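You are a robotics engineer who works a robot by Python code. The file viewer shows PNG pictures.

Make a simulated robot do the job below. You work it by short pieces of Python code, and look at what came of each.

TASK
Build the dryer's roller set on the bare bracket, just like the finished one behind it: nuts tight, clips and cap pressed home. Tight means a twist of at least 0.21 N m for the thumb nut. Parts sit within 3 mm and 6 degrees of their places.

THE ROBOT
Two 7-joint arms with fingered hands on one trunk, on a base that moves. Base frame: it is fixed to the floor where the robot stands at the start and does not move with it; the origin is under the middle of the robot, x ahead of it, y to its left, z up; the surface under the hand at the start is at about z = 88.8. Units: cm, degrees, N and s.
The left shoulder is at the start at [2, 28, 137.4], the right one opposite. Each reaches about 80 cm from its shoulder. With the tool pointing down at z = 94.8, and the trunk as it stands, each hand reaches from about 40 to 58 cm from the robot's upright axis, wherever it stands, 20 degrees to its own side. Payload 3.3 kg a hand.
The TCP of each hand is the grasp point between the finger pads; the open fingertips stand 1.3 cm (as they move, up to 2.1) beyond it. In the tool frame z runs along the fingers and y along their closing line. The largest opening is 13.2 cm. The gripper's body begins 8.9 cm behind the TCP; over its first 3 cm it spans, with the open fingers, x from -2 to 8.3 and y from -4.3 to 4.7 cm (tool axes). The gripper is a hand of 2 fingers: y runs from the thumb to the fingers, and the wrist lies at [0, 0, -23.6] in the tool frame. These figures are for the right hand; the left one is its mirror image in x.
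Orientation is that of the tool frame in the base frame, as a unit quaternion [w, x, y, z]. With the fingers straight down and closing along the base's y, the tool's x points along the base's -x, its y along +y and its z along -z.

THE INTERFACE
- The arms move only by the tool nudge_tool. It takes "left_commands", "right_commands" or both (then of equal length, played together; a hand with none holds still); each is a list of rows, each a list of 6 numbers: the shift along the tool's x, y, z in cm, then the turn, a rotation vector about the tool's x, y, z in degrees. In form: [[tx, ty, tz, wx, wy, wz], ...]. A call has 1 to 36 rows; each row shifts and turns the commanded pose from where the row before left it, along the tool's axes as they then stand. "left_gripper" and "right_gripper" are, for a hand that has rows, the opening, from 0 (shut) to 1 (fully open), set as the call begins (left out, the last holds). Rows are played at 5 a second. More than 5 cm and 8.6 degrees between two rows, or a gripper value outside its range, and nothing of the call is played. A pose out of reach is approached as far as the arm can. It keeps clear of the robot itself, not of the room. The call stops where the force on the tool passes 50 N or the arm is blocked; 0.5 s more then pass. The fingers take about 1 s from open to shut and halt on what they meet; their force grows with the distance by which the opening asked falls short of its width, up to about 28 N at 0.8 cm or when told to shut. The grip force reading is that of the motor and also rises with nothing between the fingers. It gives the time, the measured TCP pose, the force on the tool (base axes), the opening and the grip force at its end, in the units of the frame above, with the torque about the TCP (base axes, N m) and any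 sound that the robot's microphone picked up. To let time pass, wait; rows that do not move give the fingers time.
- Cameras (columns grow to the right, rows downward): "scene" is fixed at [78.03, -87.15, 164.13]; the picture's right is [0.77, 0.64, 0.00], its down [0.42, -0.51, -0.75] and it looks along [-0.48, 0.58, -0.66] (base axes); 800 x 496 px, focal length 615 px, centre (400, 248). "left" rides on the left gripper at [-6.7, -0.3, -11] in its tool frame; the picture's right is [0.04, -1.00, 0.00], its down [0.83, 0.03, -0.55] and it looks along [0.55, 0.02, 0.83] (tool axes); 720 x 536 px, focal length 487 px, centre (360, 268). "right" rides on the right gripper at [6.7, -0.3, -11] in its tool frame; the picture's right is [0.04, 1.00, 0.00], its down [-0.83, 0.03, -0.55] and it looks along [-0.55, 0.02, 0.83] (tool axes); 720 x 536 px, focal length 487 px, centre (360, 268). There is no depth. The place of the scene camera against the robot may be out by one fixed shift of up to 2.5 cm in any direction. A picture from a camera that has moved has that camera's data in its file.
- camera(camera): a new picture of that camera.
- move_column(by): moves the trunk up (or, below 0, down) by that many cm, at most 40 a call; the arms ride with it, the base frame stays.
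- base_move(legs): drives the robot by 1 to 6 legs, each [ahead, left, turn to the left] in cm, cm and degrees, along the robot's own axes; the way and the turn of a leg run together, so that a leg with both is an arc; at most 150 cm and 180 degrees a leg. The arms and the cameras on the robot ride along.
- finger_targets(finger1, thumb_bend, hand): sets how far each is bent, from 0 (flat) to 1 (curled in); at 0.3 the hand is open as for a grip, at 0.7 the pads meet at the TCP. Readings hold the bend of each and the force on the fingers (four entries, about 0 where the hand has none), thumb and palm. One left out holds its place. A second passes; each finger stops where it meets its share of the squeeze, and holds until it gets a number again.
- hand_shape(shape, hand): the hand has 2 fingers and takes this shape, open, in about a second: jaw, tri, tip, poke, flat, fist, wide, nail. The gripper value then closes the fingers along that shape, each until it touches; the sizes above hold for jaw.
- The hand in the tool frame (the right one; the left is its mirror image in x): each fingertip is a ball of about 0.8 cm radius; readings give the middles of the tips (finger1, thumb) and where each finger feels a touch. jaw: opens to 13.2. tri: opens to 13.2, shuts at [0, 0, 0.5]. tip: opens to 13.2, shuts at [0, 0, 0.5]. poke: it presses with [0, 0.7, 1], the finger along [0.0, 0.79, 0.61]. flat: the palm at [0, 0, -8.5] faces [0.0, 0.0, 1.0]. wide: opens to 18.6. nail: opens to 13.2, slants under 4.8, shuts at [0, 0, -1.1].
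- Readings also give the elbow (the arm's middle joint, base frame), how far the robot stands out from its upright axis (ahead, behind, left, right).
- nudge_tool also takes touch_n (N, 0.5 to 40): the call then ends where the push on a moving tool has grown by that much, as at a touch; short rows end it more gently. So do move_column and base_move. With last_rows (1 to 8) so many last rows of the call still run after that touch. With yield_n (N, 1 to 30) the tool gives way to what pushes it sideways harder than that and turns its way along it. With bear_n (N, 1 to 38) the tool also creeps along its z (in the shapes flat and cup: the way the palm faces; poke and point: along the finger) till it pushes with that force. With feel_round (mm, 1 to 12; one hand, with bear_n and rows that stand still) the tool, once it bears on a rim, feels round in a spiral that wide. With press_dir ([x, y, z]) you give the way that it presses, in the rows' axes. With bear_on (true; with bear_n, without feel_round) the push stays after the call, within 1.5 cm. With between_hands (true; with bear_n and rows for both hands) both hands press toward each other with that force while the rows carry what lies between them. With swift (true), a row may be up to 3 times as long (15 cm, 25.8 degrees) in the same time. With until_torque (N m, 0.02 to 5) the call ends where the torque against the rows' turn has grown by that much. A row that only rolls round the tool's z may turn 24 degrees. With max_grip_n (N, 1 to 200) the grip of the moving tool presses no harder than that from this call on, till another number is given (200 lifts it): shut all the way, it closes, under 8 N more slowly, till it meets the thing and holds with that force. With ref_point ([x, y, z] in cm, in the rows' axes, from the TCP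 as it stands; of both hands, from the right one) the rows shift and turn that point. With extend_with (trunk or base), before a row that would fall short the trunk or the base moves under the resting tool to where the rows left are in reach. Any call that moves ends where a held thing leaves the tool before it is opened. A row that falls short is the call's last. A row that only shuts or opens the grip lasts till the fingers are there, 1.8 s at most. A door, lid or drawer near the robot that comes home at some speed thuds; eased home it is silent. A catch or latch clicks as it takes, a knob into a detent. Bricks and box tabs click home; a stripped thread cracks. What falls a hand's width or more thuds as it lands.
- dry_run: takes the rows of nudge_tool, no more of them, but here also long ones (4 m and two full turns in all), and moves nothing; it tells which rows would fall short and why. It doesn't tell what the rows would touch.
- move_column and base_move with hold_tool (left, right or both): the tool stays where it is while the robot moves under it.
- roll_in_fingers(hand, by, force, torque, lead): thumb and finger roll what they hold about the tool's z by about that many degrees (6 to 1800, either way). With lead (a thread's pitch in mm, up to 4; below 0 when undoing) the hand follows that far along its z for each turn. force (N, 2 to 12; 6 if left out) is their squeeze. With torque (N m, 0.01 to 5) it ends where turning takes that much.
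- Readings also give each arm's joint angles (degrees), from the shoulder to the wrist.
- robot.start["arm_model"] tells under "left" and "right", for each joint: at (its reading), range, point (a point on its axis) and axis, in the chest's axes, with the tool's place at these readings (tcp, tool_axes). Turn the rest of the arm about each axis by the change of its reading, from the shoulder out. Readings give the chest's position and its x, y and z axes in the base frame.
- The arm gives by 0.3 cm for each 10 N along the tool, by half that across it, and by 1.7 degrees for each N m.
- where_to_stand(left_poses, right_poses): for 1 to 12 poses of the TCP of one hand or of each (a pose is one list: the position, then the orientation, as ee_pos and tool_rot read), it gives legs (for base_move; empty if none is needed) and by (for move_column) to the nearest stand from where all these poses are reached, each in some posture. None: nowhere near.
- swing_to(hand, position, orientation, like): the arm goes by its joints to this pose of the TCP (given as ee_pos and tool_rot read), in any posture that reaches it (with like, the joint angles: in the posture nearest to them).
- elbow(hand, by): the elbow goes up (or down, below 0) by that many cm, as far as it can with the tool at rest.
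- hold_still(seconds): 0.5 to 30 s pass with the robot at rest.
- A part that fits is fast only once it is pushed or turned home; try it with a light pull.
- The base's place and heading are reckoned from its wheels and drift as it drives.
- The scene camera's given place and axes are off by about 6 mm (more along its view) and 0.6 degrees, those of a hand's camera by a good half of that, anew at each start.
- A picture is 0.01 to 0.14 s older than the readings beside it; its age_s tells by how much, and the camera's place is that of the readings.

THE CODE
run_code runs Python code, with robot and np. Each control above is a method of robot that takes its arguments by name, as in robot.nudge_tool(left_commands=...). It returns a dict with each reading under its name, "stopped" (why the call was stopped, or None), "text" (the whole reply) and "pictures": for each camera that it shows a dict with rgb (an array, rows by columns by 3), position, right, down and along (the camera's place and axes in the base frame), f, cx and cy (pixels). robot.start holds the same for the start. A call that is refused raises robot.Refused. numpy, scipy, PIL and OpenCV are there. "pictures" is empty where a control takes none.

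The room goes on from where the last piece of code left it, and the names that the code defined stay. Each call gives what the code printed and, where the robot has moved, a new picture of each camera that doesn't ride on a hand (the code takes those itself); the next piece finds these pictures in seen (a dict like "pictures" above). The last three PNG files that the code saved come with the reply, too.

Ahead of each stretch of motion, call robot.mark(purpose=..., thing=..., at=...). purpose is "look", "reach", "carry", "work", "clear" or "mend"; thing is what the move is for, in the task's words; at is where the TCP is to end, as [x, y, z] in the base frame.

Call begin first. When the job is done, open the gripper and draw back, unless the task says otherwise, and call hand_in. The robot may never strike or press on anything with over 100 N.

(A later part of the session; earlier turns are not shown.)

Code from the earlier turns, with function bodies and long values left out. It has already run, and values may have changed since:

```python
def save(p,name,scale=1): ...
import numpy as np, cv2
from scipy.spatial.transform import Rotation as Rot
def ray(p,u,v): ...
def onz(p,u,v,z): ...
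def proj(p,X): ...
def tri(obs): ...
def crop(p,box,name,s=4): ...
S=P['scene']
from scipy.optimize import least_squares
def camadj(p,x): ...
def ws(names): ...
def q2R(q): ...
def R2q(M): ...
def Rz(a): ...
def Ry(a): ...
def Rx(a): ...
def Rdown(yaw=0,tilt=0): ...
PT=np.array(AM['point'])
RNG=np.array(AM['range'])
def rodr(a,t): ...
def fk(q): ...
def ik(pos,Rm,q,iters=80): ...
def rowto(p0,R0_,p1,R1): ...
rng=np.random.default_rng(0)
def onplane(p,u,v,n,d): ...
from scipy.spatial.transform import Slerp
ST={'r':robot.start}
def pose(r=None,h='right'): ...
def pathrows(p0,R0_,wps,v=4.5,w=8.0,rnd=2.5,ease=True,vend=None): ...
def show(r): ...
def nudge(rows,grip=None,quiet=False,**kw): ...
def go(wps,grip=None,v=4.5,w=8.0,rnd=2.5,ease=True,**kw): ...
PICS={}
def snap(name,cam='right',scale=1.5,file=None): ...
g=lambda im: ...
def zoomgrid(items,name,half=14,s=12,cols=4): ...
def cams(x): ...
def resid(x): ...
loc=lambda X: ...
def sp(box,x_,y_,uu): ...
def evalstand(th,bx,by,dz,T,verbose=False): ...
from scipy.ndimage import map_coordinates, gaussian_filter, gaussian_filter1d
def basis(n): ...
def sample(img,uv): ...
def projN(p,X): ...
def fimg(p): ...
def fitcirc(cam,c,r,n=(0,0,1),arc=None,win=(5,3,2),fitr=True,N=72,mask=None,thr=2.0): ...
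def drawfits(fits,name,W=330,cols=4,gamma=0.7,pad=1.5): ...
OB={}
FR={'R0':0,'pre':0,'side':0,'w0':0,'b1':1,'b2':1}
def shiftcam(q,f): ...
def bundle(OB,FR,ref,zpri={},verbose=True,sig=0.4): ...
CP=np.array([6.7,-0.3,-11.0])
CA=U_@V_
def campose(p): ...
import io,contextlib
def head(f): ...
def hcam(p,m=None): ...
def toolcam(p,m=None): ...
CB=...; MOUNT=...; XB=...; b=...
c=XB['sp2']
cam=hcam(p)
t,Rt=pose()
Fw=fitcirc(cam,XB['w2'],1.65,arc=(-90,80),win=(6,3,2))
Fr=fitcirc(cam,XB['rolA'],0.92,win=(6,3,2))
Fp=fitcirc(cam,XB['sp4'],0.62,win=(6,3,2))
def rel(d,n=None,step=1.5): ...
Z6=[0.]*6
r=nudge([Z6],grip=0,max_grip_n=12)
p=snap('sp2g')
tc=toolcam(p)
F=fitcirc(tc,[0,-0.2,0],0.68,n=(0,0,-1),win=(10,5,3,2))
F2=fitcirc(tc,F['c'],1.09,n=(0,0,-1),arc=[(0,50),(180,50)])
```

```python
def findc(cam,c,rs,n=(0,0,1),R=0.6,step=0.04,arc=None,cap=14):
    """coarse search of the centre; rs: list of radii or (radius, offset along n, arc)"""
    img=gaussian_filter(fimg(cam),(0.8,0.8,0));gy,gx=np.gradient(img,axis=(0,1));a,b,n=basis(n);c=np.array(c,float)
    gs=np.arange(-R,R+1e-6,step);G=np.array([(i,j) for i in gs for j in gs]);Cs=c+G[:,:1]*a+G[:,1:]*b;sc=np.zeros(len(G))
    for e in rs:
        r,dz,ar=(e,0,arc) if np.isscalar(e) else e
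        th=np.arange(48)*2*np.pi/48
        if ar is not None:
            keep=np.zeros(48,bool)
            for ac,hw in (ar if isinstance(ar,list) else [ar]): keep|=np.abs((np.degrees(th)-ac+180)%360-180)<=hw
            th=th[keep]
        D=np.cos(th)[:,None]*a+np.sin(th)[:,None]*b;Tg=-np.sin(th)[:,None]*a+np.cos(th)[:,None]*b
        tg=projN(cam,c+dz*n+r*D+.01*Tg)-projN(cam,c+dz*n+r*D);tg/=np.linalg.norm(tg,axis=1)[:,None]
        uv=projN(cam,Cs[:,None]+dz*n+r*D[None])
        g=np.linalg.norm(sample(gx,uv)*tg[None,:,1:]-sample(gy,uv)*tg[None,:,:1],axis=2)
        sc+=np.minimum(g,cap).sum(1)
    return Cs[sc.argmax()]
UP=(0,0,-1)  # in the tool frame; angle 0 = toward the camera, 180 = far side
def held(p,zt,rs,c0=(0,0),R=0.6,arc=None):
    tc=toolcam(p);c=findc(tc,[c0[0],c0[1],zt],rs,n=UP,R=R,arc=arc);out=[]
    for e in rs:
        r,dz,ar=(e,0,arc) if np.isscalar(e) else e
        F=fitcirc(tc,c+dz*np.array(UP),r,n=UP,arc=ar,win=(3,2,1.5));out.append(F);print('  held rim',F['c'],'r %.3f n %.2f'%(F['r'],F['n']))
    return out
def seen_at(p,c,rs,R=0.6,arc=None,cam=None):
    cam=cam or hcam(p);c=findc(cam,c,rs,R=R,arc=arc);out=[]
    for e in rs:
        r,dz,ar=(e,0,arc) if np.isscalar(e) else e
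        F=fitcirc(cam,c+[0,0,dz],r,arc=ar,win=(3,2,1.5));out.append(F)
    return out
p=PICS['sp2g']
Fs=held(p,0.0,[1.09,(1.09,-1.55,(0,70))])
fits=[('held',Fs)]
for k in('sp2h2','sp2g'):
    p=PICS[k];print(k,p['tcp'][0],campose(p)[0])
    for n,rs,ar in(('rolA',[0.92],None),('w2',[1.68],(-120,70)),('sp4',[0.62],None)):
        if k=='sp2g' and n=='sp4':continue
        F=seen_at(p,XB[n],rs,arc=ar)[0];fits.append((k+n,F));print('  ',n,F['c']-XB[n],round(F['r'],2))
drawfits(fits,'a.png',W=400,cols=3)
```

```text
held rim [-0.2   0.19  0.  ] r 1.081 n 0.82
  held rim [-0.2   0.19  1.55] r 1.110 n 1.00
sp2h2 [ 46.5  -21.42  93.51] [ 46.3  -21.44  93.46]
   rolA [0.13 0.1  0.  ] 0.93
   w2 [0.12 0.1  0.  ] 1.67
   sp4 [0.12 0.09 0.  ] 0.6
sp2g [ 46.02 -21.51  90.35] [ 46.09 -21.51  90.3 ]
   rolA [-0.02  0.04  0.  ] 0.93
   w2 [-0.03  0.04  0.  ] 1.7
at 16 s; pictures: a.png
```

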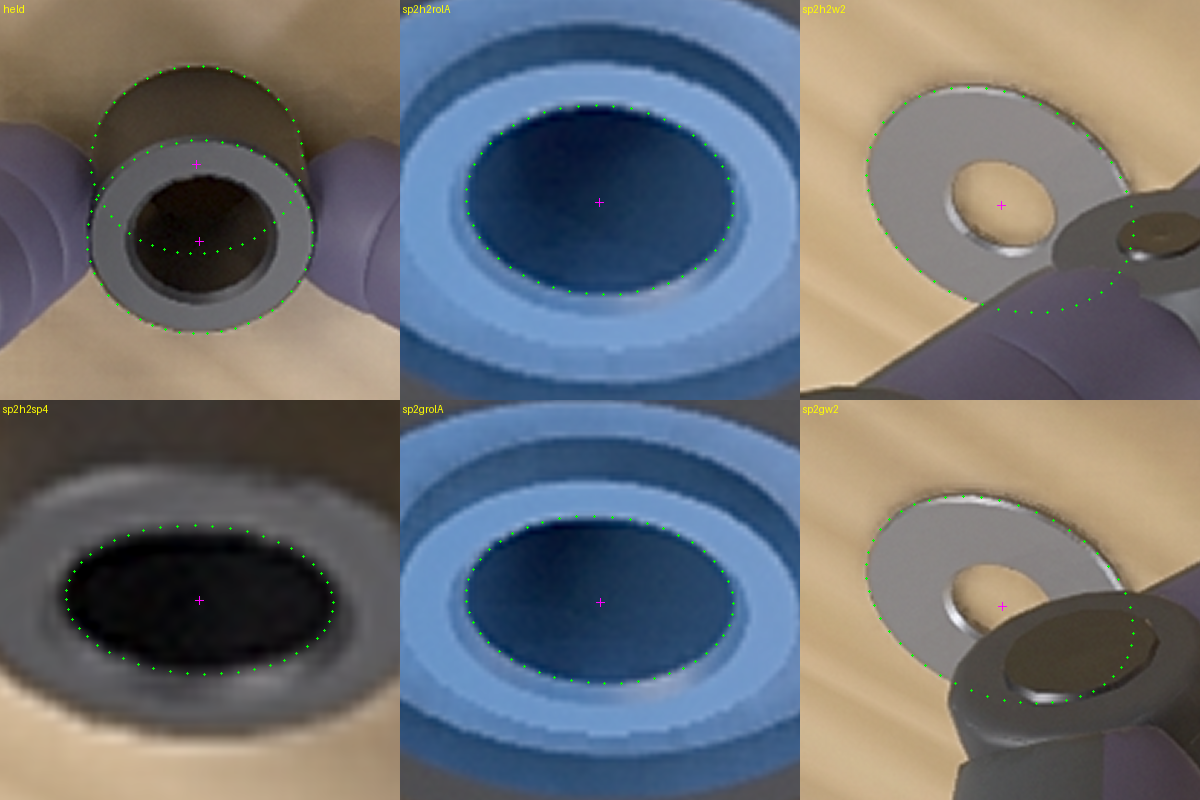

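```python
def bframe(sA,sC):
    a=np.degrees(np.arctan2(*(sA-sC)[1::-1])-np.arctan2(13.1,-10.8));Rm=Rz(a);o=(sA+sC)/2-Rm@np.array([5.4,6.55,0]);return o,a
oB,aB=bframe(XB['sA'],XB['sC']);print(oB,aB,np.linalg.norm(XB['sA']-XB['sC']),np.hypot(13.1,10.8))
ZP=89.62
LOC=dict(postL=(9.45,11.5),postR=(9.45,-11.5),studL=(0.8,6.8),studR=(0.8,-6.8),pin=(0.8,0))
BR={k:(oB+Rz(aB)@np.r_[v,0])[:2] for k,v in LOC.items()};print(BR)
print('stud tip',tri([(CB['S'],110+921/6,300+205/6),(CB['w0'],137/1.5,52/1.5)]))
print('post tip',tri([(CB['S'],110+1262/6,300+237/6),(CB['w0'],262/1.5,361/1.5),(CB['R0'],394/1.5,70/1.5)]))
CMD=[np.array([46.02,-21.51,90.35]),Rdown(28)]
def nudge(rows,grip=None,quiet=False,**kw):
    if grip is not None: kw['right_gripper']=float(grip)
    r=robot.nudge_tool(right_commands=rows,**kw); ST['r']=r
    p,Rm=CMD
    for w_ in rows: p=p+Rm@np.array(w_[:3]);Rm=Rm@Rot.from_rotvec(np.radians(w_[3:])).as_matrix()
    pm,Rq=pose(r);k=1.0 if (r['stopped'] or any(a in kw for a in('bear_n','yield_n','feel_round')) or np.linalg.norm(pm-p)>0.6) else 0.25
    dev=pm-p;CMD[0]=p+k*dev;CMD[1]=Rm@Rot.from_rotvec(k*Rot.from_matrix(Rm.T@Rq).as_rotvec()).as_matrix()
    if not quiet: show(r);print('   dev',dev)
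    return r
def show(r):
    p,Rm=pose(r); yaw=np.degrees(np.arctan2(-Rm[0,1],Rm[1,1]))
    print('t',r['time'],'stop',r['stopped'],'p',p,'yaw %.1f'%yaw,'zax',np.round(Rm[:2,2],3).tolist(),'F',r['right_force'],'M',r['right_wrist_torque'],'w',r['right_width'],'g',r['right_grasp_force'],'q',np.round(r['right_joint angles']).astype(int).tolist())
    extra=[l for l in r['text'].split('\n') if not l.startswith(('left_','right_','time','trunk travel','robot x','stands out','chest ','right joints allow'))]
    if extra: print('   >>',' | '.join(extra))
def go(wps,grip=None,v=4.5,w=8.0,rnd=2.5,ease=True,**kw):
    return nudge(pathrows(CMD[0],CMD[1],wps,v,w,rnd,ease),grip,**kw)
def dry(wps,**kw):
    t=robot.dry_run(right_commands=pathrows(CMD[0],CMD[1],wps,**kw))['text'].split('\n')[0];print(t);return t.startswith('every row')
up=lambda z:np.r_[CMD[0][:2],z]
for k in('studL','studR','postR','postL'): dry([(up(96),None),([36,-38,99.5],None),(np.r_[BR[k],99],None),(np.r_[BR[k],91],None)])
```

```text
[ 21.29 -57.59  89.63] -10.906916589250757 16.904601006431932 16.977926846349646
{'postL': array([ 32.74, -48.09]), 'postR': array([ 28.39, -70.67]), 'studL': array([ 23.36, -51.07]), 'studR': array([ 20.79, -64.42]), 'pin': array([ 22.07, -57.74])}
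stud tip (array([ 23.56, -51.08,  93.  ]), [array([0.1, 0. ]), array([-0.4, -0.3])])
post tip (array([ 32.8 , -48.06,  95.84]), [array([0.1, 0.1]), array([-1. ,  0.3]), array([ 0.6, -0.5])])
every row is in reach
every row is in reach
every row is in reach
every row is in reach
at 16 s; pictures: scene
```

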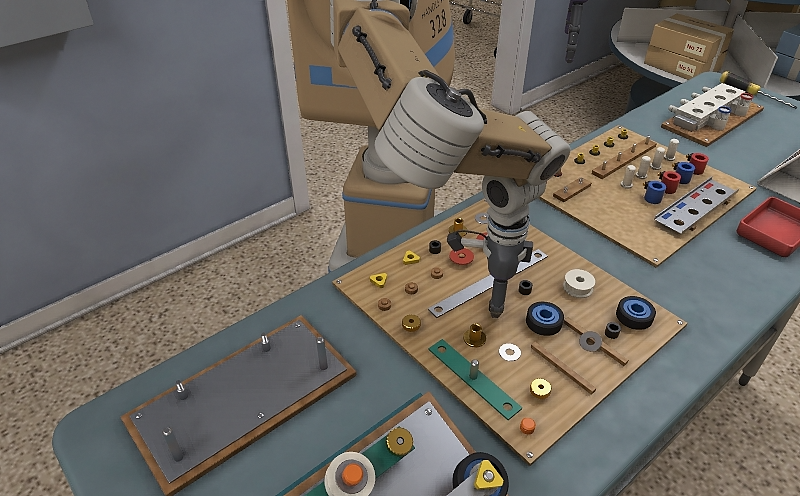

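```python
H=np.array([-0.2,0.19,0])
Rw=Rdown(28);sl=np.array([23.45,-51.08,0])
robot.mark(purpose='carry',thing='black spacer',at=[23.4,-51.1,91.2])
tp=sl-Rw@H;tp[2]=98.1
go([(up(95.5),None),([36,-34,99.2],None),(tp,Rw)],rnd=3)
p=snap('stL1');Fs=held(p,0.0,[1.09,(1.09,-1.55,(0,70))])
cam=hcam(p);uv=proj(cam,[sl[0],sl[1],93.0]);print(uv)
zoomgrid([(p,uv[0],uv[1]+10,'stud')],'a.png',half=70,s=7)
```

```text
t 18.1 stop None p [ 40.25 -28.74  97.69] yaw 28.0 zax [0.001, 0.002] F [-0.6, -0.2, -0.4] M [0.0, -0.01, -0.01] w 1.93 g 12.0 q [99, 93, -109, 144, -84, -9, 51]
   >> right hand out of reach, approached as far as the arm can: row 4 (row 4: joint 4, 5 at its end (1 is at the shoulder); short by 1.2 cm and 0.0 degrees)
   dev [16.89 22.6  -0.41]
  held rim [-0.22  0.18  0.  ] r 1.074 n 0.93
  held rim [-0.2   0.17  1.55] r 1.104 n 1.00
[-1336.56 -3727.56]
at 18 s; pictures: scene, stL1.png, a.png
```

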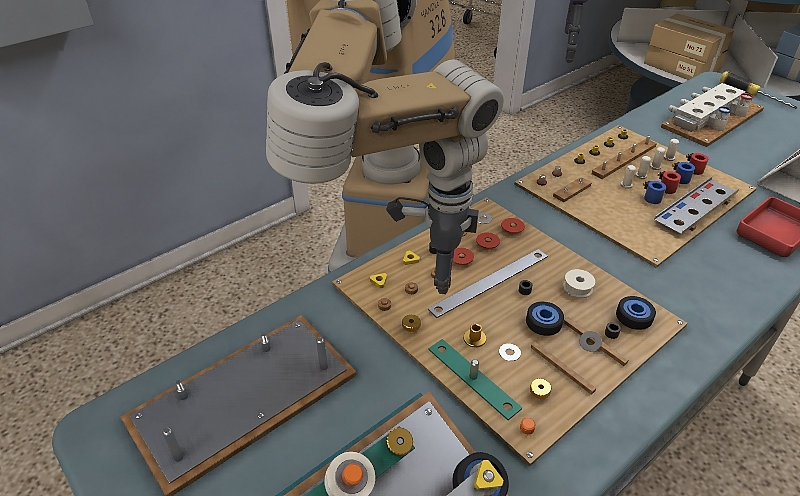

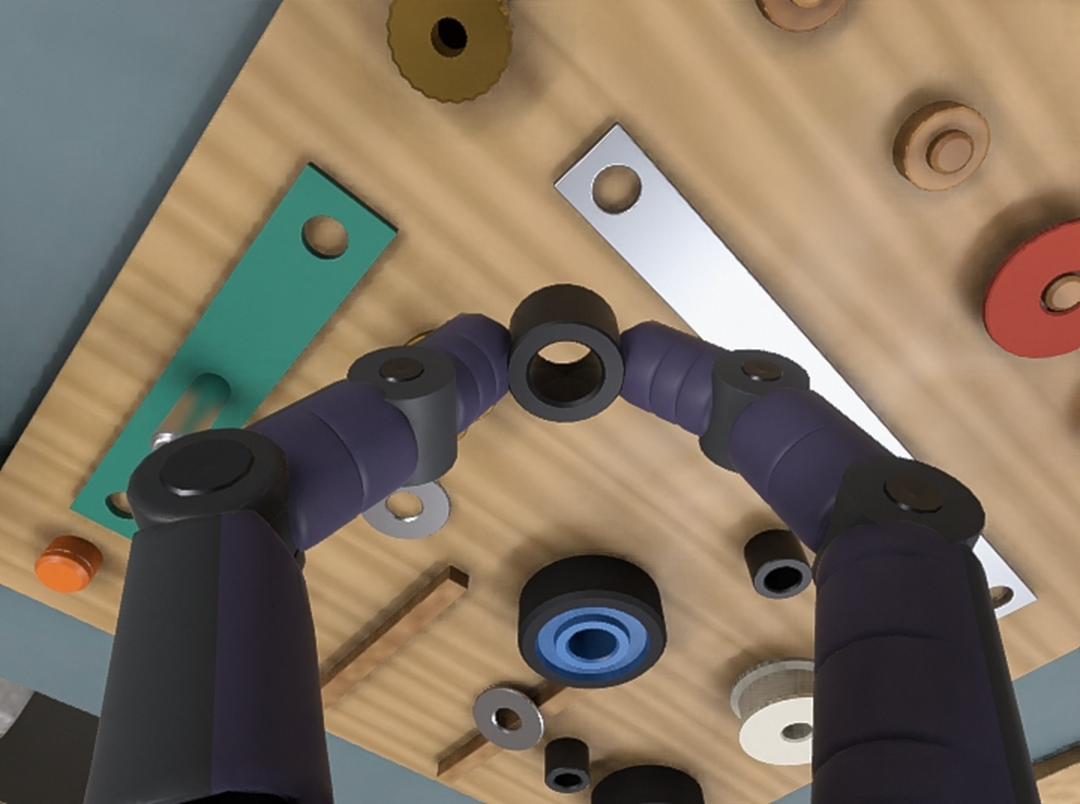

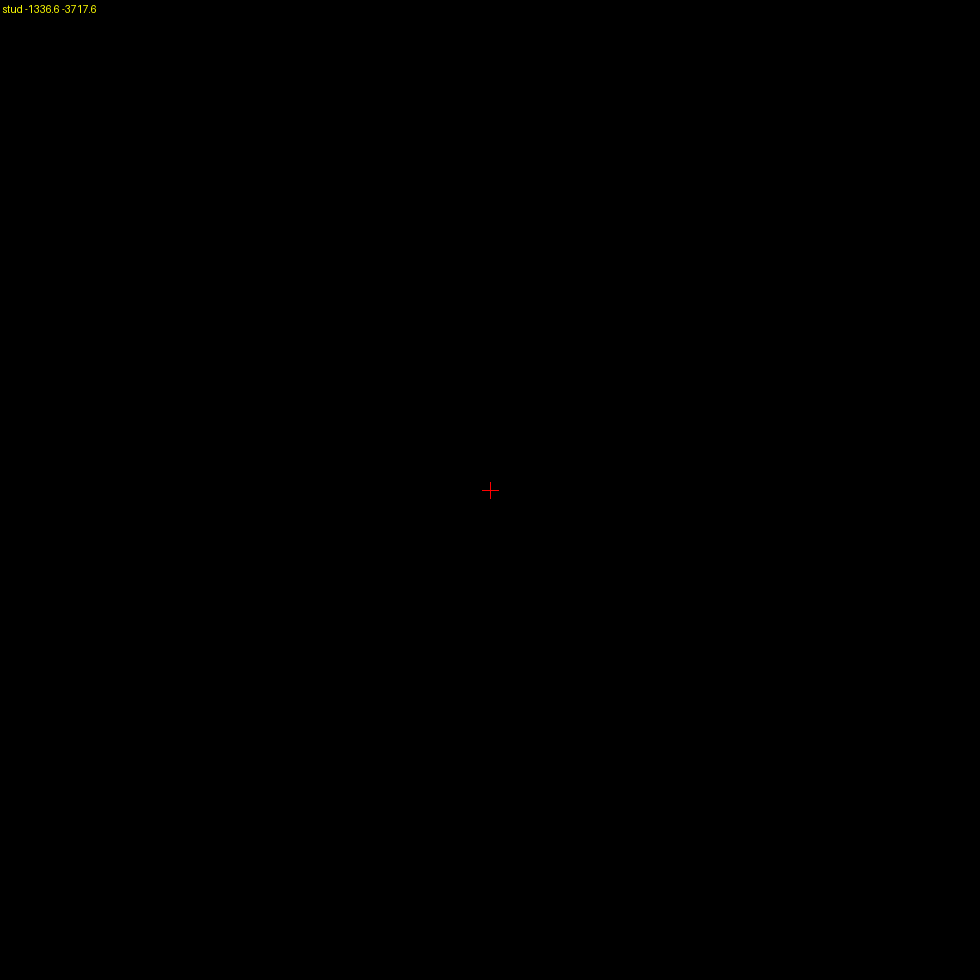

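```python
def shoulder():
    r=ST['r'];return np.array(r['chest position'])+np.array(r['chest axes']).T@PT[1]
def route(tp,Rt,zs,lift=None,rmin=29.,drop=0.0,nseg=6):
    """lift straight, arc round the shoulder at height zs, end at tp (straight down over the last drop cm)"""
    sh=shoulder()[:2];p0=CMD[0];tp=np.array(tp,float);W=[]
    z0=p0[2]
    if lift: z0+=lift;W.append((np.r_[p0[:2],z0],CMD[1]))
    z1=tp[2]+drop
    sl=Slerp([0,1],Rot.from_matrix(np.array([CMD[1],Rt])))
    a=p0[:2]-sh;b=tp[:2]-sh;L=np.linalg.norm(a-b);ra,rb=np.linalg.norm(a),np.linalg.norm(b)
    n=max(1,int(round(L/6)))
    for i in range(1,n):
        s=i/n;q=a*(1-s)+b*s;rq=np.linalg.norm(q)
        need=min(rmin,ra+0.8*s*L,rb+0.8*(1-s)*L)
        if rq<need:q=q/rq*need
        z=max(z0*(1-s)+z1*s,min(zs,z0+0.6*s*L,z1+0.5*(1-s)*L))
        W.append((np.r_[sh+q,z],sl(s).as_matrix()))
    if drop: W.append((np.r_[tp[:2],z1],Rt))
    W.append((tp,Rt));return W
def sgo(wps,grip=None,v=4.5,w=8.0,rnd=3,**kw):
    rows=pathrows(CMD[0],CMD[1],wps,v,w,rnd)
    t=robot.dry_run(right_commands=rows)['text'].split('\n')[0]
    if not t.startswith('every row'): raise RuntimeError(t+str([np.round(w_[0],1).tolist() for w_ in wps]))
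    return nudge(rows,grip,**kw)
W=route(tp,Rw,99.2);print(shoulder(),[w_[0] for w_ in W])
sgo(W)
p=snap('stL1');Fs=held(p,0.0,[1.09,(1.09,-1.55,(0,70))])
cam=hcam(p);uv=proj(cam,[sl[0],sl[1],93.0]);print(uv)
zoomgrid([(p,uv[0],uv[1],'stud')],'a.png',half=70,s=7)
```

```text
[ 19.67 -22.39 131.84] [array([ 41.69, -36.31,  99.2 ]), array([ 39.05, -43.97,  99.2 ]), array([ 33.14, -48.07,  99.2 ]), array([ 27.73, -50.25,  99.2 ]), array([ 23.36, -51.34,  98.1 ])]
t 21.0 stop None p [ 23.47 -51.43  98.03] yaw 27.9 zax [-0.005, -0.003] F [-0.2, -0.1, 1.8] M [-0.02, -0.03, 0.02] w 1.89 g 4.9 q [52, 147, -114, 126, -36, 3, -27]
   dev [ 0.11 -0.09 -0.07]
  held rim [-0.19  0.17  0.  ] r 1.068 n 0.86
  held rim [-0.19  0.17  1.55] r 1.095 n 1.00
[377.78 176.84]
at 21 s; pictures: scene, stL1.png, a.png
```

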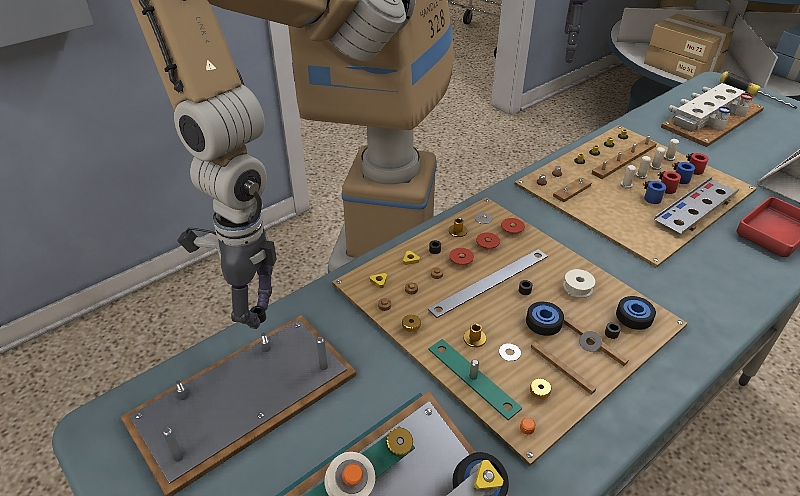

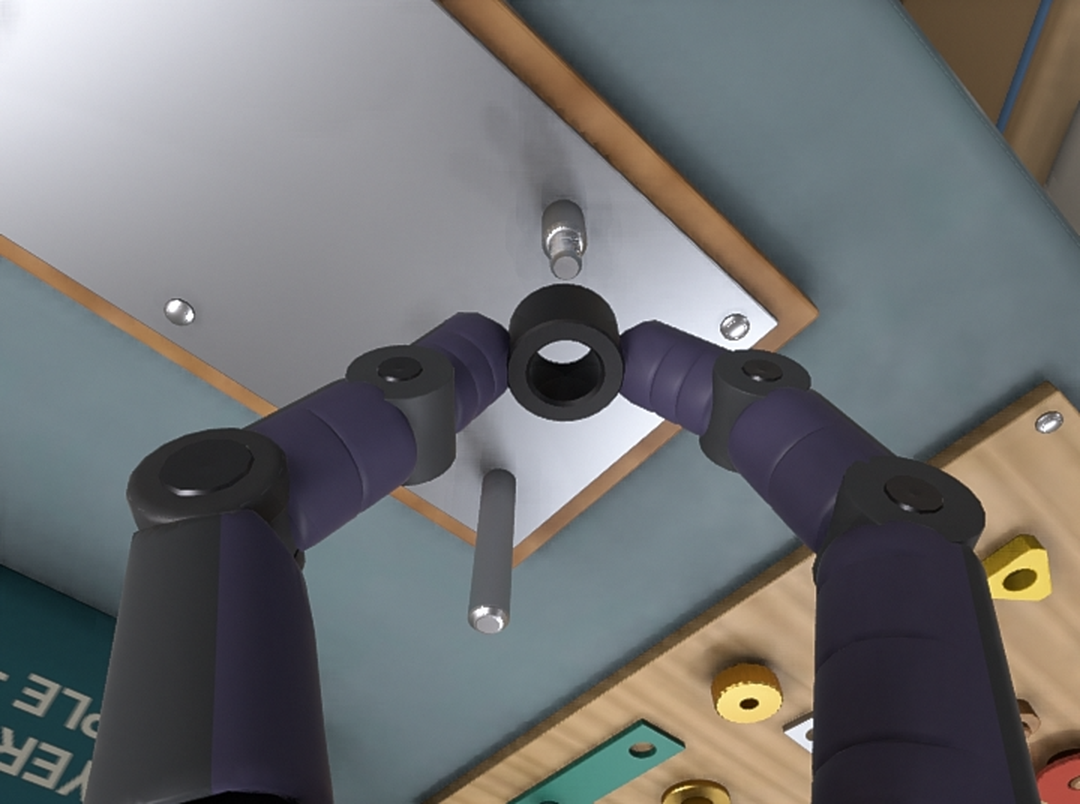

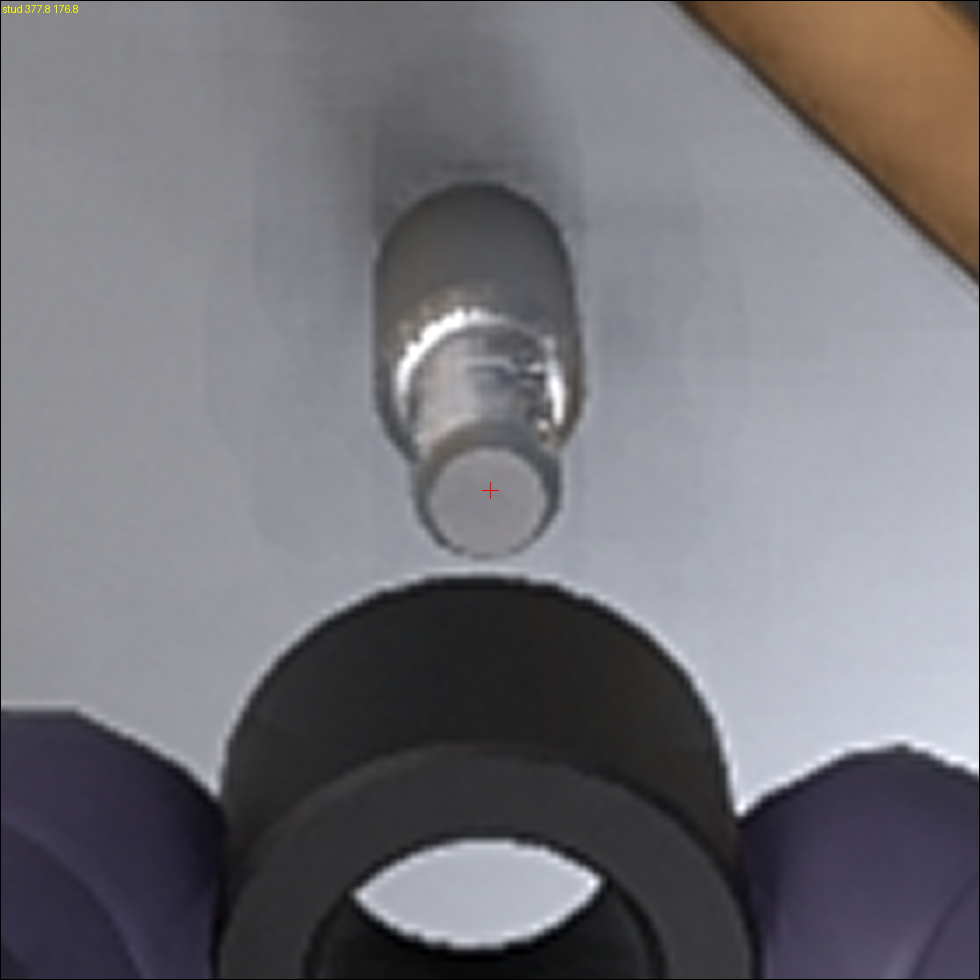

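```python
p=PICS['stL1'];cam=hcam(p);fits=[]
Ft=fitcirc(cam,[sl[0],sl[1],93.0],0.33,win=(4,2,1.5));Fb=fitcirc(cam,[sl[0],sl[1],ZP],0.6,arc=(208,85),win=(4,2,1.5));print(Ft['c'],Ft['r'],Fb['c'],Fb['r'])
fits.append(('stud',[Ft,Fb]))
Fp=seen_at(p,onz(cam,488/1.5,622/1.5,95.85),[0.36],R=0.1)[0];Fpb=fitcirc(cam,np.r_[BR['postL'],ZP],0.6,arc=(208,85),win=(5,2,1.5));print(Fp['c'],Fp['r'],Fpb['c'],Fpb['r']);fits.append(('post',Fp));fits.append(('postb',Fpb))
FR['stL1']=1;FR['sp2h2']=1;FR['sp2g']=1
OB['studL']={'stL1':Ft['uv'],'w0':np.array([137,52])/1.5}
OB['postL']={'stL1':Fp['uv'],'w0':np.array([261.6,361.2])/1.5,'R0':np.array([394,70])/1.5,'S':np.array([110+1262/6,300+237/6])}
for n,r_ in(('sA',0.45),('sC',0.45),('nutA',0.4),('armA',0.67),('clipA',0.63)):
    F=seen_at(p,XB[n],[r_],R=0.3)[0];OB[n]['stL1']=F['uv'];fits.append((n,F));print(n,F['c']-XB[n],F['r'])
F=seen_at(PICS['w0'],XB['sA'],[0.45],cam=CB['w0'],R=0.2)[0];OB['sA']['w0']=F['uv'];fits.append(('sA w0',F))
F=seen_at(PICS['w0'],XB['sC'],[0.45],cam=CB['w0'],R=0.2)[0];OB['sC']['w0']=F['uv'];fits.append(('sC w0',F))
for k in('sp2h2','sp2g'):
    for n,rs,ar in(('rolA',[0.92],None),('w2',[1.68],(-120,70)),('sp4',[0.62],None)):
        if k=='sp2g' and n=='sp4':continue
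        OB[n][k]=seen_at(PICS[k],XB[n],rs,arc=ar)[0]['uv']
OB['sp2']['sp2h2']=seen_at(PICS['sp2h2'],XB['sp2'],[0.66])[0]['uv']
drawfits(fits,'a.png',W=300,cols=5)
import inspect
_b=bundle
def bundle(OB,FR,ref,zpri={},verbose=True,sig=0.4,ps=0.06):
    names=[n for n in OB if len(OB[n])>=2 or n in zpri];pics=[k for k in FR];frames=sorted(set(FR.values())-{ref})
    def unpack(x):
        m=x[:6];sc=x[6:12];i=12;fo={ref:np.zeros(3)}
        for f in frames: fo[f]=x[i:i+3];i+=3
        Cc={'S':camadj(S,sc)};pn=x[i:i+6*len(pics)].reshape(-1,6);i+=6*len(pics)
        for k,e in zip(pics,pn): Cc[k]=shiftcam(camadj(hcam(PICS[k],m),e),fo[FR[k]])
        return m,sc,fo,Cc,pn,x[i:].reshape(-1,3)
    x0=np.r_[MOUNT,-0.5,1.35,-0.66,0.3,0.06,-0.7,np.zeros(3*len(frames)+6*len(pics))]
    Cc=unpack(np.r_[x0,0,0,0])[3]
    X0=[(tri([(Cc[k],*uv) for k,uv in OB[n].items()])[0] if n not in zpri else onz(Cc[list(OB[n])[0]],*list(OB[n].values())[0],zpri[n][0])) for n in names]
    by={k:([i for i,n in enumerate(names) if k in OB[n]],np.array([OB[n][k] for n in names if k in OB[n]])) for k in pics+['S']}
    def f(x):
        m,sc,fo,Cc,pn,X=unpack(x);r=[m[:3]/0.35,m[3:]/0.3,sc[:3]/1.5,sc[3:]/0.5,(pn/[ps,ps,ps,.06,.06,.06]).ravel()]
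        for fr in frames:r.append(fo[fr]/1.0)
        for k,(idx,uv) in by.items():
            if idx:r.append(((projN(Cc[k],X[idx])-uv)/sig).ravel())
        r.append([(X[names.index(n)][2]-z)/s for n,(z,s) in zpri.items()]);r.append([(m[1]-MY[0])/MY[1]])
        return np.concatenate(r)
    so=least_squares(f,np.r_[x0,np.ravel(X0)],loss='soft_l1');m,sc,fo,Cc,pn,X=unpack(so.x)
    sd=np.sqrt(np.diag(np.linalg.inv(so.jac.T@so.jac)))
    print('mount',m,'+-',sd[:6],'scene',sc,'frames',fo,'cost',round(so.cost,1));print('pose noise',np.abs(pn).max(0))
    if verbose:
        for n,Xn in zip(names,X):
            if verbose is True or n in verbose: print(n,Xn,{k:round(float(np.linalg.norm(projN(Cc[k],Xn)-uv)),1) for k,uv in OB[n].items()})
    return m,Cc,dict(zip(names,X)),fo
MY=(-0.27,0.1)
MOUNT,CB,XB,fo=bundle(OB,FR,1);Sc=CB['S']
```

```text
[ 23.47 -51.08  93.  ] 0.38461626919781905 [ 23.52 -51.06  89.62] 0.5935289333955667
[ 32.72 -48.04  95.85] 0.3862902276432548 [ 32.74 -48.09  89.62] 0.5808962107864627
sA [-0.04 -0.02  0.  ] 0.4569278190654665
sC [0. 0. 0.] 0.41990933486579846
nutA [-0.09 -0.04  0.  ] 0.377209486458295
armA [-0.08 -0.02  0.  ] 0.646992139968852
clipA [-0.06 -0.02  0.  ] 0.6109153737604373
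mount [ 0.16 -0.26 -0.44  0.33 -0.18  0.07] +- [0.14 0.1  0.13 0.13 0.12 0.1 ] scene [-0.66  1.24 -0.61  0.3  -0.04 -0.82] frames {1: array([0., 0., 0.]), 0: array([-0.29, -0.07, -0.42])} cost 14.5
pose noise [0.09 0.07 0.03 0.05 0.02 0.02]
w2 [ 52.75 -27.7   88.98] {'R0': 0.2, 'w0': 0.2, 'b1': 0.2, 'b2': 0.2, 'S': 0.1, 'sp2h2': 0.1, 'sp2g': 0.1}
sp2 [ 46.25 -21.63  90.35] {'R0': 0.1, 'w0': 0.2, 'b1': 0.4, 'b2': 0.1, 'sp2h2': 0.2}
sp3 [ 47.76 -14.42  90.3 ] {'b1': 0.0, 'b2': 0.0}
pulley [54.45 -8.01 90.77] {'b1': 0.1, 'b2': 0.0, 'S': 0.1}
sp4 [ 63.33 -14.25  90.41] {'R0': 0.1, 'b1': 0.0, 'b2': 0.0, 'sp2h2': 0.0}
stripA [ 38.97 -27.47  89.1 ] {'R0': 0.0, 'w0': 0.0, 'S': 0.1}
stripB [45.09 -5.21 89.04] {'b1': 0.1, 'S': 0.1}
armA [ 44.36 -33.97  89.14] {'R0': 0.2, 'w0': 0.1, 'S': 0.2, 'stL1': 0.1}
armB [ 57.72 -36.59  89.2 ] {'R0': 0.2, 'w0': 0.0, 'b1': 0.1, 'pre': 0.1, 'S': 0.2}
nutA [ 37.71 -33.13  90.22] {'R0': 0.0, 'w0': 0.0, 'S': 0.1, 'stL1': 0.1}
nutB [ 60.01 -31.43  90.34] {'R0': 0.1, 'w0': 0.1, 'b1': 0.0, 'S': 0.1}
clipA [ 26.92 -28.3   89.46] {'w0': 0.1, 'S': 0.1, 'stL1': 0.1}
clipB [ 27.64 -20.41  89.43] {'w0': 0.0, 'S': 0.1}
red3 [ 34.79 -14.69  89.69] {'R0': 0.0, 'S': 0.0}
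red2 [36.07 -7.94 89.6 ] {'b1': 0.0, 'S': 0.1}
rolA [ 53.82 -18.96  90.93] {'R0': 0.3, 'b1': 0.1, 'b2': 0.1, 'S': 0.2, 'sp2h2': 0.2, 'sp2g': 0.1}
rolB [64.74 -8.55 90.93] {'b1': 0.0, 'b2': 0.0, 'S': 0.1}
sL [ 53.74 -50.67 100.55] {'S': 0.2, 'R0': 0.3, 'pre': 0.2, 'side': 0.0}
bfr [ 63.86 -41.06  88.93] {'S': 0.2, 'R0': 0.3, 'pre': 0.1, 'w0': 0.2}
sR [ 48.78 -76.33 100.56] {'pre': 0.0, 'side': 0.0}
sC [ 31.85 -59.63  89.64] {'S': 0.4, 'R0': 0.6, 'w0': 0.0, 'stL1': 0.2}
sA [ 23.77 -44.84  89.55] {'S': 0.5, 'w0': 0.1, 'stL1': 0.0}
bfl [70.98 -5.   88.89] {'S': 0.2, 'b1': 0.1, 'b2': 0.2}
studL [ 23.53 -51.12  92.87] {'stL1': 0.2, 'w0': 0.3}
postL [ 32.78 -48.08  95.76] {'stL1': 0.1, 'w0': 0.3, 'R0': 0.7, 'S': 0.2}
at 21 s; pictures: a.png
```

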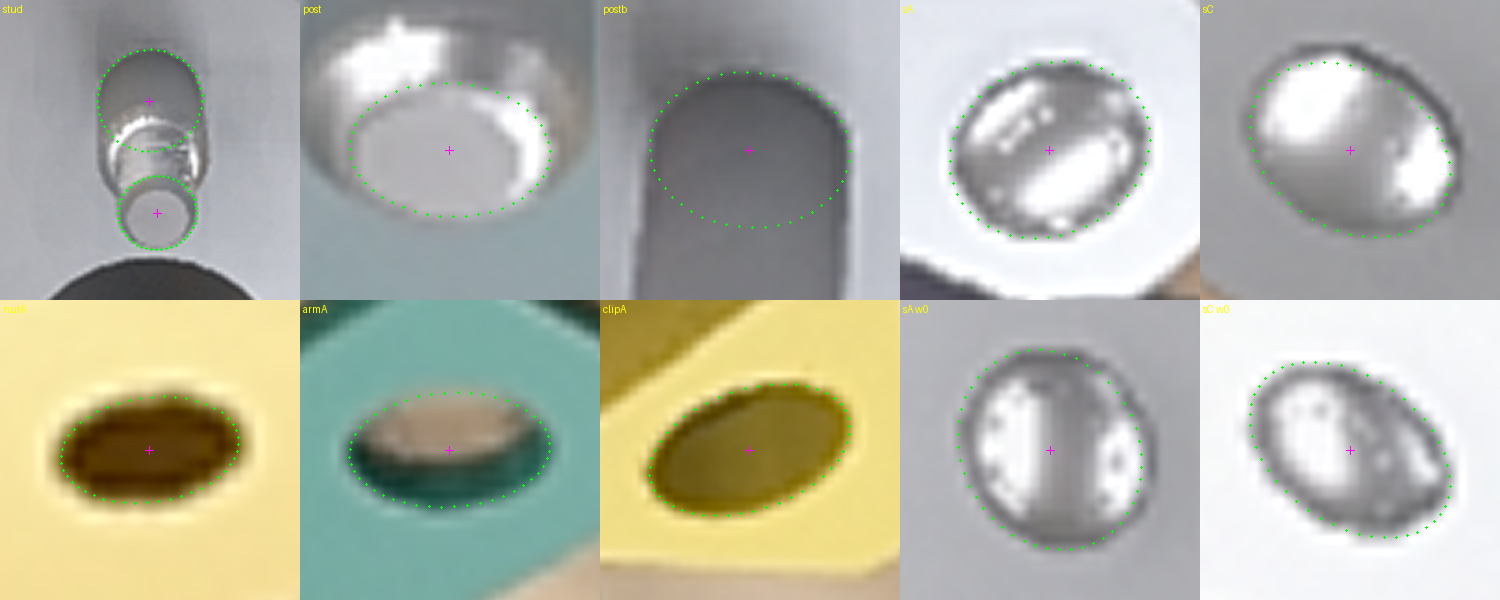

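```python
ZP=89.52;ZSTUD=92.95;ZPOST=95.78
def w_of(p,x):
    hcam(p);return p['tcp'][0]+p['Rt']@np.array(x)
def insert(p,post_xy,part_bottom_tool,ztip,zseat,touch=5,gap=0.05,**kw):
    pb=w_of(p,part_bottom_tool);d=np.r_[np.array(post_xy)[:2]-pb[:2],0];print('correction',d[:2],'bottom z %.2f'%pb[2])
    a=CMD[0]+d;h=pb[2]-ztip
    W=[(a-[0,0,max(min(h-0.6,h*0.6),0.0)],None),(a-[0,0,pb[2]-zseat-gap],None)]
    return nudge(pathrows(CMD[0],CMD[1],W,v=0.5,rnd=0.3,ease=False),touch_n=touch,**kw)
p=PICS['stL1'];cam=hcam(p)
Fb=fitcirc(cam,[23.52,-51.1,ZP],0.6,arc=(208,85),win=(3,2,1.5));Ft=fitcirc(cam,[23.52,-51.1,ZSTUD-0.1],0.39,win=(3,2,1.5));print(Fb['c'],Ft['c'])
Fs=held(p,0.0,[1.09,(1.09,-1.55,(0,70))])
insert(p,(Fb['c']+Ft['c'])/2,Fs[1]['c'],ZSTUD,ZP)
p=snap('stL2');held(p,0.0,[1.09,(1.09,-1.55,(0,70))]);print(ST['r']['right_finger forces'])
```

```text
[ 23.56 -51.11  89.52] [ 23.52 -51.12  92.85]
  held rim [-0.14  0.1   0.  ] r 1.064 n 0.88
  held rim [-0.14  0.1   1.55] r 1.091 n 1.00
correction [-0.    0.16] bottom z 96.48
t 24.8 stop None p [ 23.43 -51.11  91.19] yaw 28.0 zax [-0.005, -0.003] F [-0.6, 0.7, 0.4] M [0.03, 0.02, 0.02] w 1.94 g 5.3 q [54, 132, -131, 119, -19, -4, -26]
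   dev [0.04 0.09 0.02]
  held rim [-0.16  0.11  0.  ] r 1.063 n 0.90
  held rim [-0.16  0.11  1.55] r 1.097 n 1.00
[4.8, 0.0, 0.0, 0.0, 4.3, 0.0]
at 25 s; pictures: scene, stL2.png
```

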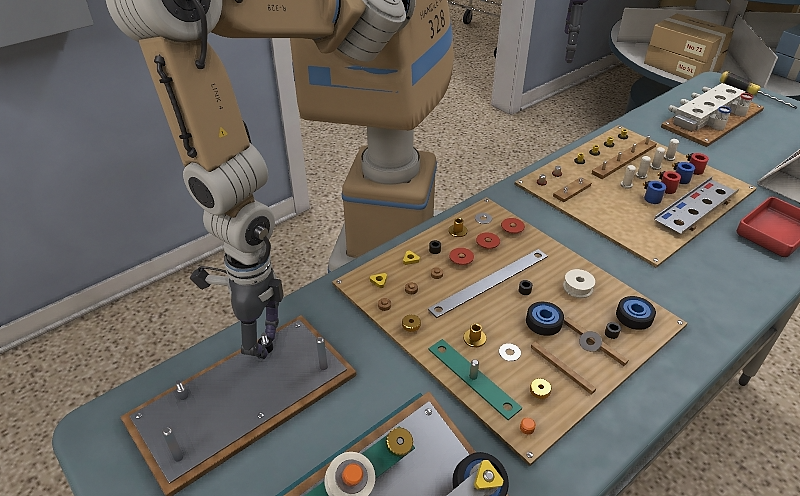

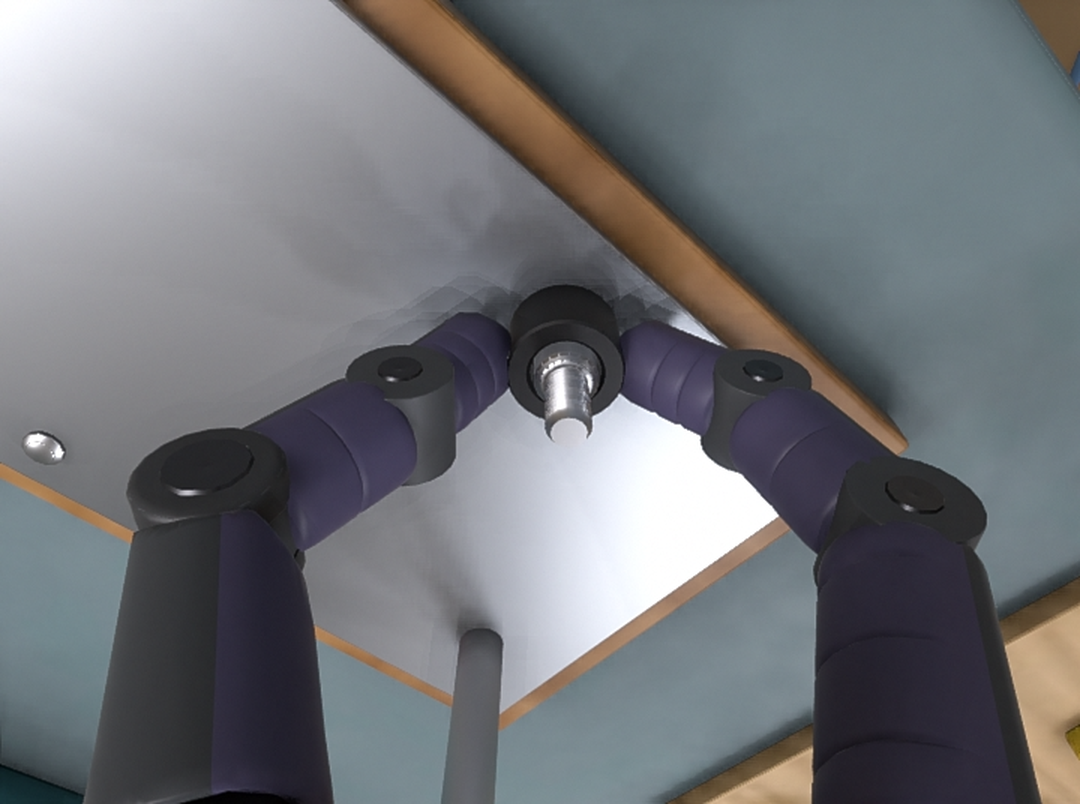

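```python
def leave(grip,tp,Rt,zs=99,lift=5,thing='',purpose='reach',at=None,drop=0.0,**kw):
    """open, lift clear and travel on in one flow"""
    robot.mark(purpose='clear',thing=LAST[0],at=[float(a) for a in up(CMD[0][2]+lift)])
    W=route(tp,Rt,zs,lift=lift,drop=drop,**kw);rows=pathrows(CMD[0],CMD[1],W,4.5,8,3)
    t=robot.dry_run(right_commands=rows)['text'].split('\n')[0]
    if not t.startswith('every row'): raise RuntimeError(t+str([np.round(w_[0],1).tolist() for w_ in W]))
    nudge([Z6],grip,quiet=True)
    robot.mark(purpose=purpose,thing=thing,at=[float(a) for a in (tp if at is None else at)]);LAST[0]=thing
    return nudge(rows)
LAST=['black spacer']
c=XB['sp3']
leave(0.31,[c[0],c[1],93.5],Rdown(10),lift=5,thing='black spacer',at=[c[0],c[1],90.35])
print(ST['r']['right_fingertips'])
p=snap('sp3h');Fs=seen_at(p,[c[0],c[1],90.35],[1.09,(1.09,-1.55,(190,70))]);print([ (F['c'],F['r']) for F in Fs]);drawfits([('sp3',Fs)],'a.png',W=400)
```

```text
t 30.1 stop None p [ 47.77 -14.39  93.42] yaw 10.2 zax [0.0, -0.002] F [-0.5, -0.9, 0.3] M [-0.03, 0.02, -0.03] w 4.1 g 0.1 q [-64, 141, 27, 121, -40, -4, 87]
   dev [ 0.02  0.02 -0.06]
[[0.01, 2.78, 0.56], [-0.01, -2.93, 0.56]]
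[(array([ 47.69, -14.56,  90.35]), np.float64(1.0684247876137882)), (array([ 47.7 , -14.56,  88.8 ]), np.float64(1.0967153473079465))]
at 30 s; pictures: scene, sp3h.png, a.png
```

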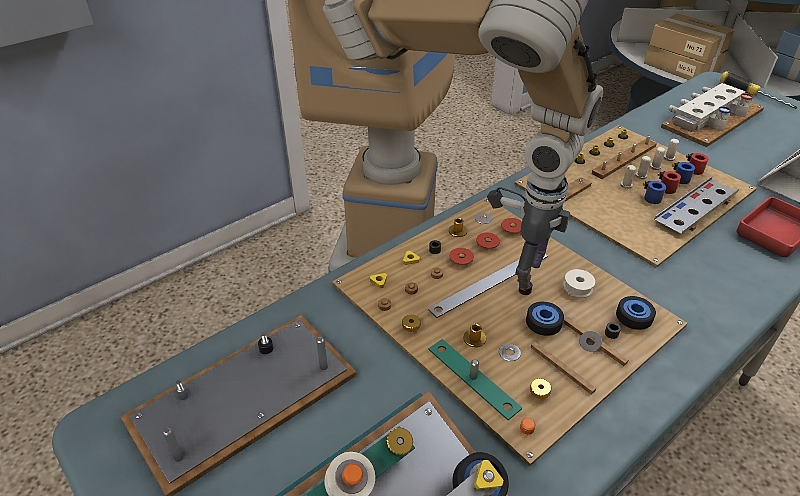

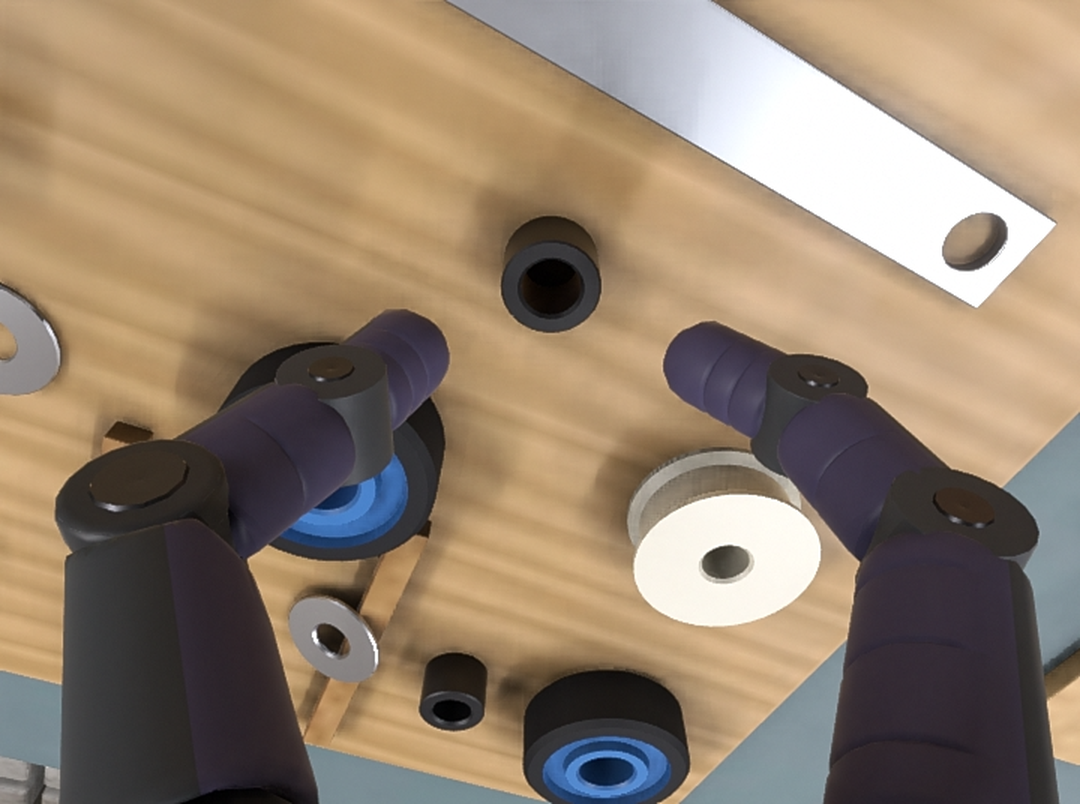

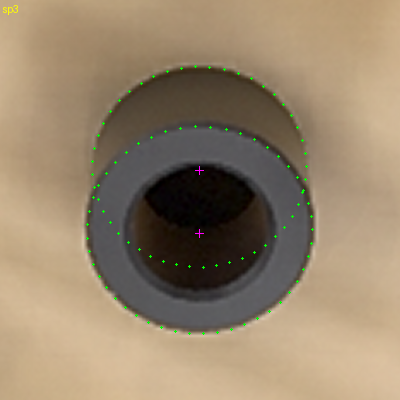

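```python
def dryl(wps):
    rows=[];p,Rm=CMD
    for q,Rn in wps:
        Rn=Rm if Rn is None else Rn;rows.append(rowto(p,Rm,np.array(q,float),Rn));p,Rm=np.array(q,float),Rn
    t=robot.dry_run(right_commands=rows)['text'].split('\n')[0];print(t[:330]);return t.startswith('every row')
oB=(np.array([23.53,-51.12,0]));aB=-10.95
BR={k:(oB+Rz(aB)@np.r_[np.array(v)-LOC['studL'],0])[:2] for k,v in LOC.items()};print(BR)
dryl([(up(90.3),None)])
dryl([(up(90.3),None),(up(95),None),([47,-35,99],None),([35,-52,99],None),(np.r_[BR['studR'],98],None),(np.r_[BR['studR'],91],None)])
def chestT(tp,Rt):
    r=ST['r'];A=np.array(r['chest axes']);U_,_,V_=np.linalg.svd(A);A=U_@V_;return A@(np.array(tp)-r['chest position']),A@Rt
def fkw(q):
    r=ST['r'];A=np.array(r['chest axes']);p,Rr,pts,_=fk(q);return A.T@p+r['chest position'],A.T@Rr,pts@A+r['chest position']
def postures(tp,Rt,n=16):
    out=[]
    for k in range(n):
        q,e,m=ik(*chestT(tp,Rt),rng.uniform(RNG[:,0],RNG[:,1]),150)
        if e<0.1 and all(np.abs(q-o[1]).max()>12 for o in out): out.append((round(m),q.round(),fkw(q)[2][3].round()))
    return sorted(out,key=lambda o:-o[0])
print(fkw(np.array(ST['r']['right_joint angles']))[0],ST['r']['right_elbow'])
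for n,tp in(('sp3',[47.7,-14.5,93]),('studL',np.r_[BR['studL'],98]),('studR',np.r_[BR['studR'],98]),('postR',np.r_[BR['postR'],100]),('mid',[44,-42,99]),('sp4',[63.3,-14.2,91])):
    print(n)
    for o in postures(tp,Rdown(10))[:4]: print('   ',o)
```

```text
{'postL': array([ 32.92, -48.15]), 'postR': array([ 28.55, -70.73]), 'studL': array([ 23.53, -51.12]), 'studR': array([ 20.95, -64.47]), 'pin': array([ 22.24, -57.8 ])}
right hand would fall short: row 1 (row 1: joint 1, 2 at its end (1 is at the shoulder); short by 0.8 cm and 0.0 degrees; another posture of the arm reaches the last pose; with extend_with the robot looks for a place from which the rows are in reach)
right hand would fall short: row 1 (row 1: joint 1, 2 at its end (1 is at the shoulder); short by 0.8 cm and 0.0 degrees; another posture of the arm reaches the last pose; with extend_with the robot looks for a place from which the rows are in reach)
[ 47.47 -14.24  93.58] [47.64, -27.11, 139.64]
sp3
    (14, array([  91.,   55., -113.,  118.,  -70.,  -10.,   80.]), array([ 47., -33., 131.]))
    (1, array([105., -22., 134., 120.,  50.,  -5., 108.]), array([ 40.,  -2., 137.]))
    (1, array([-65., 141.,  26., 120., -40.,  -4.,  86.]), array([ 48., -27., 139.]))
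studL
    (20, array([131.,  65.,  77., 124.,  60.,   0.,   7.]), array([ 39., -43., 139.]))
    (19, array([ -26.,  119., -112.,  125.,   46.,    2.,    5.]), array([ 36., -44., 142.]))
studR
    (8, array([  56.,  139., -123.,   89.,  -33.,   26.,  -26.]), array([ 14., -49., 142.]))
    (7, array([ -40.,   95., -126.,   80.,   77.,    6.,   31.]), array([ 33., -49., 133.]))
    (6, array([136.,  85.,  58.,  79.,  78.,   6.,  32.]), array([ 33., -49., 133.]))
postR
    (24, array([  63.,  123., -114.,   56.,  -55.,   37.,  -40.]), array([ 21., -51., 137.]))
mid
    (24, array([114.,  27., 107., 120.,  55.,   5.,  53.]), array([ 47., -25., 141.]))
    (24, array([ 25., 118., -62., 120., -49.,   6.,  30.]), array([ 29., -48., 142.]))
sp4
    (18, array([ 90.,  -5., 120.,  66.,  62.,  11., 134.]), array([ 46.,  -9., 130.]))
    (16, array([  86.,   41., -109.,   64.,  -68.,    7.,   43.]), array([ 49., -26., 129.]))
    (6, array([  31.,    9.,   14.,   77.,    3., -109.,  -91.]), array([ 37., -19., 108.]))
at 30 s; pictures: scene
```

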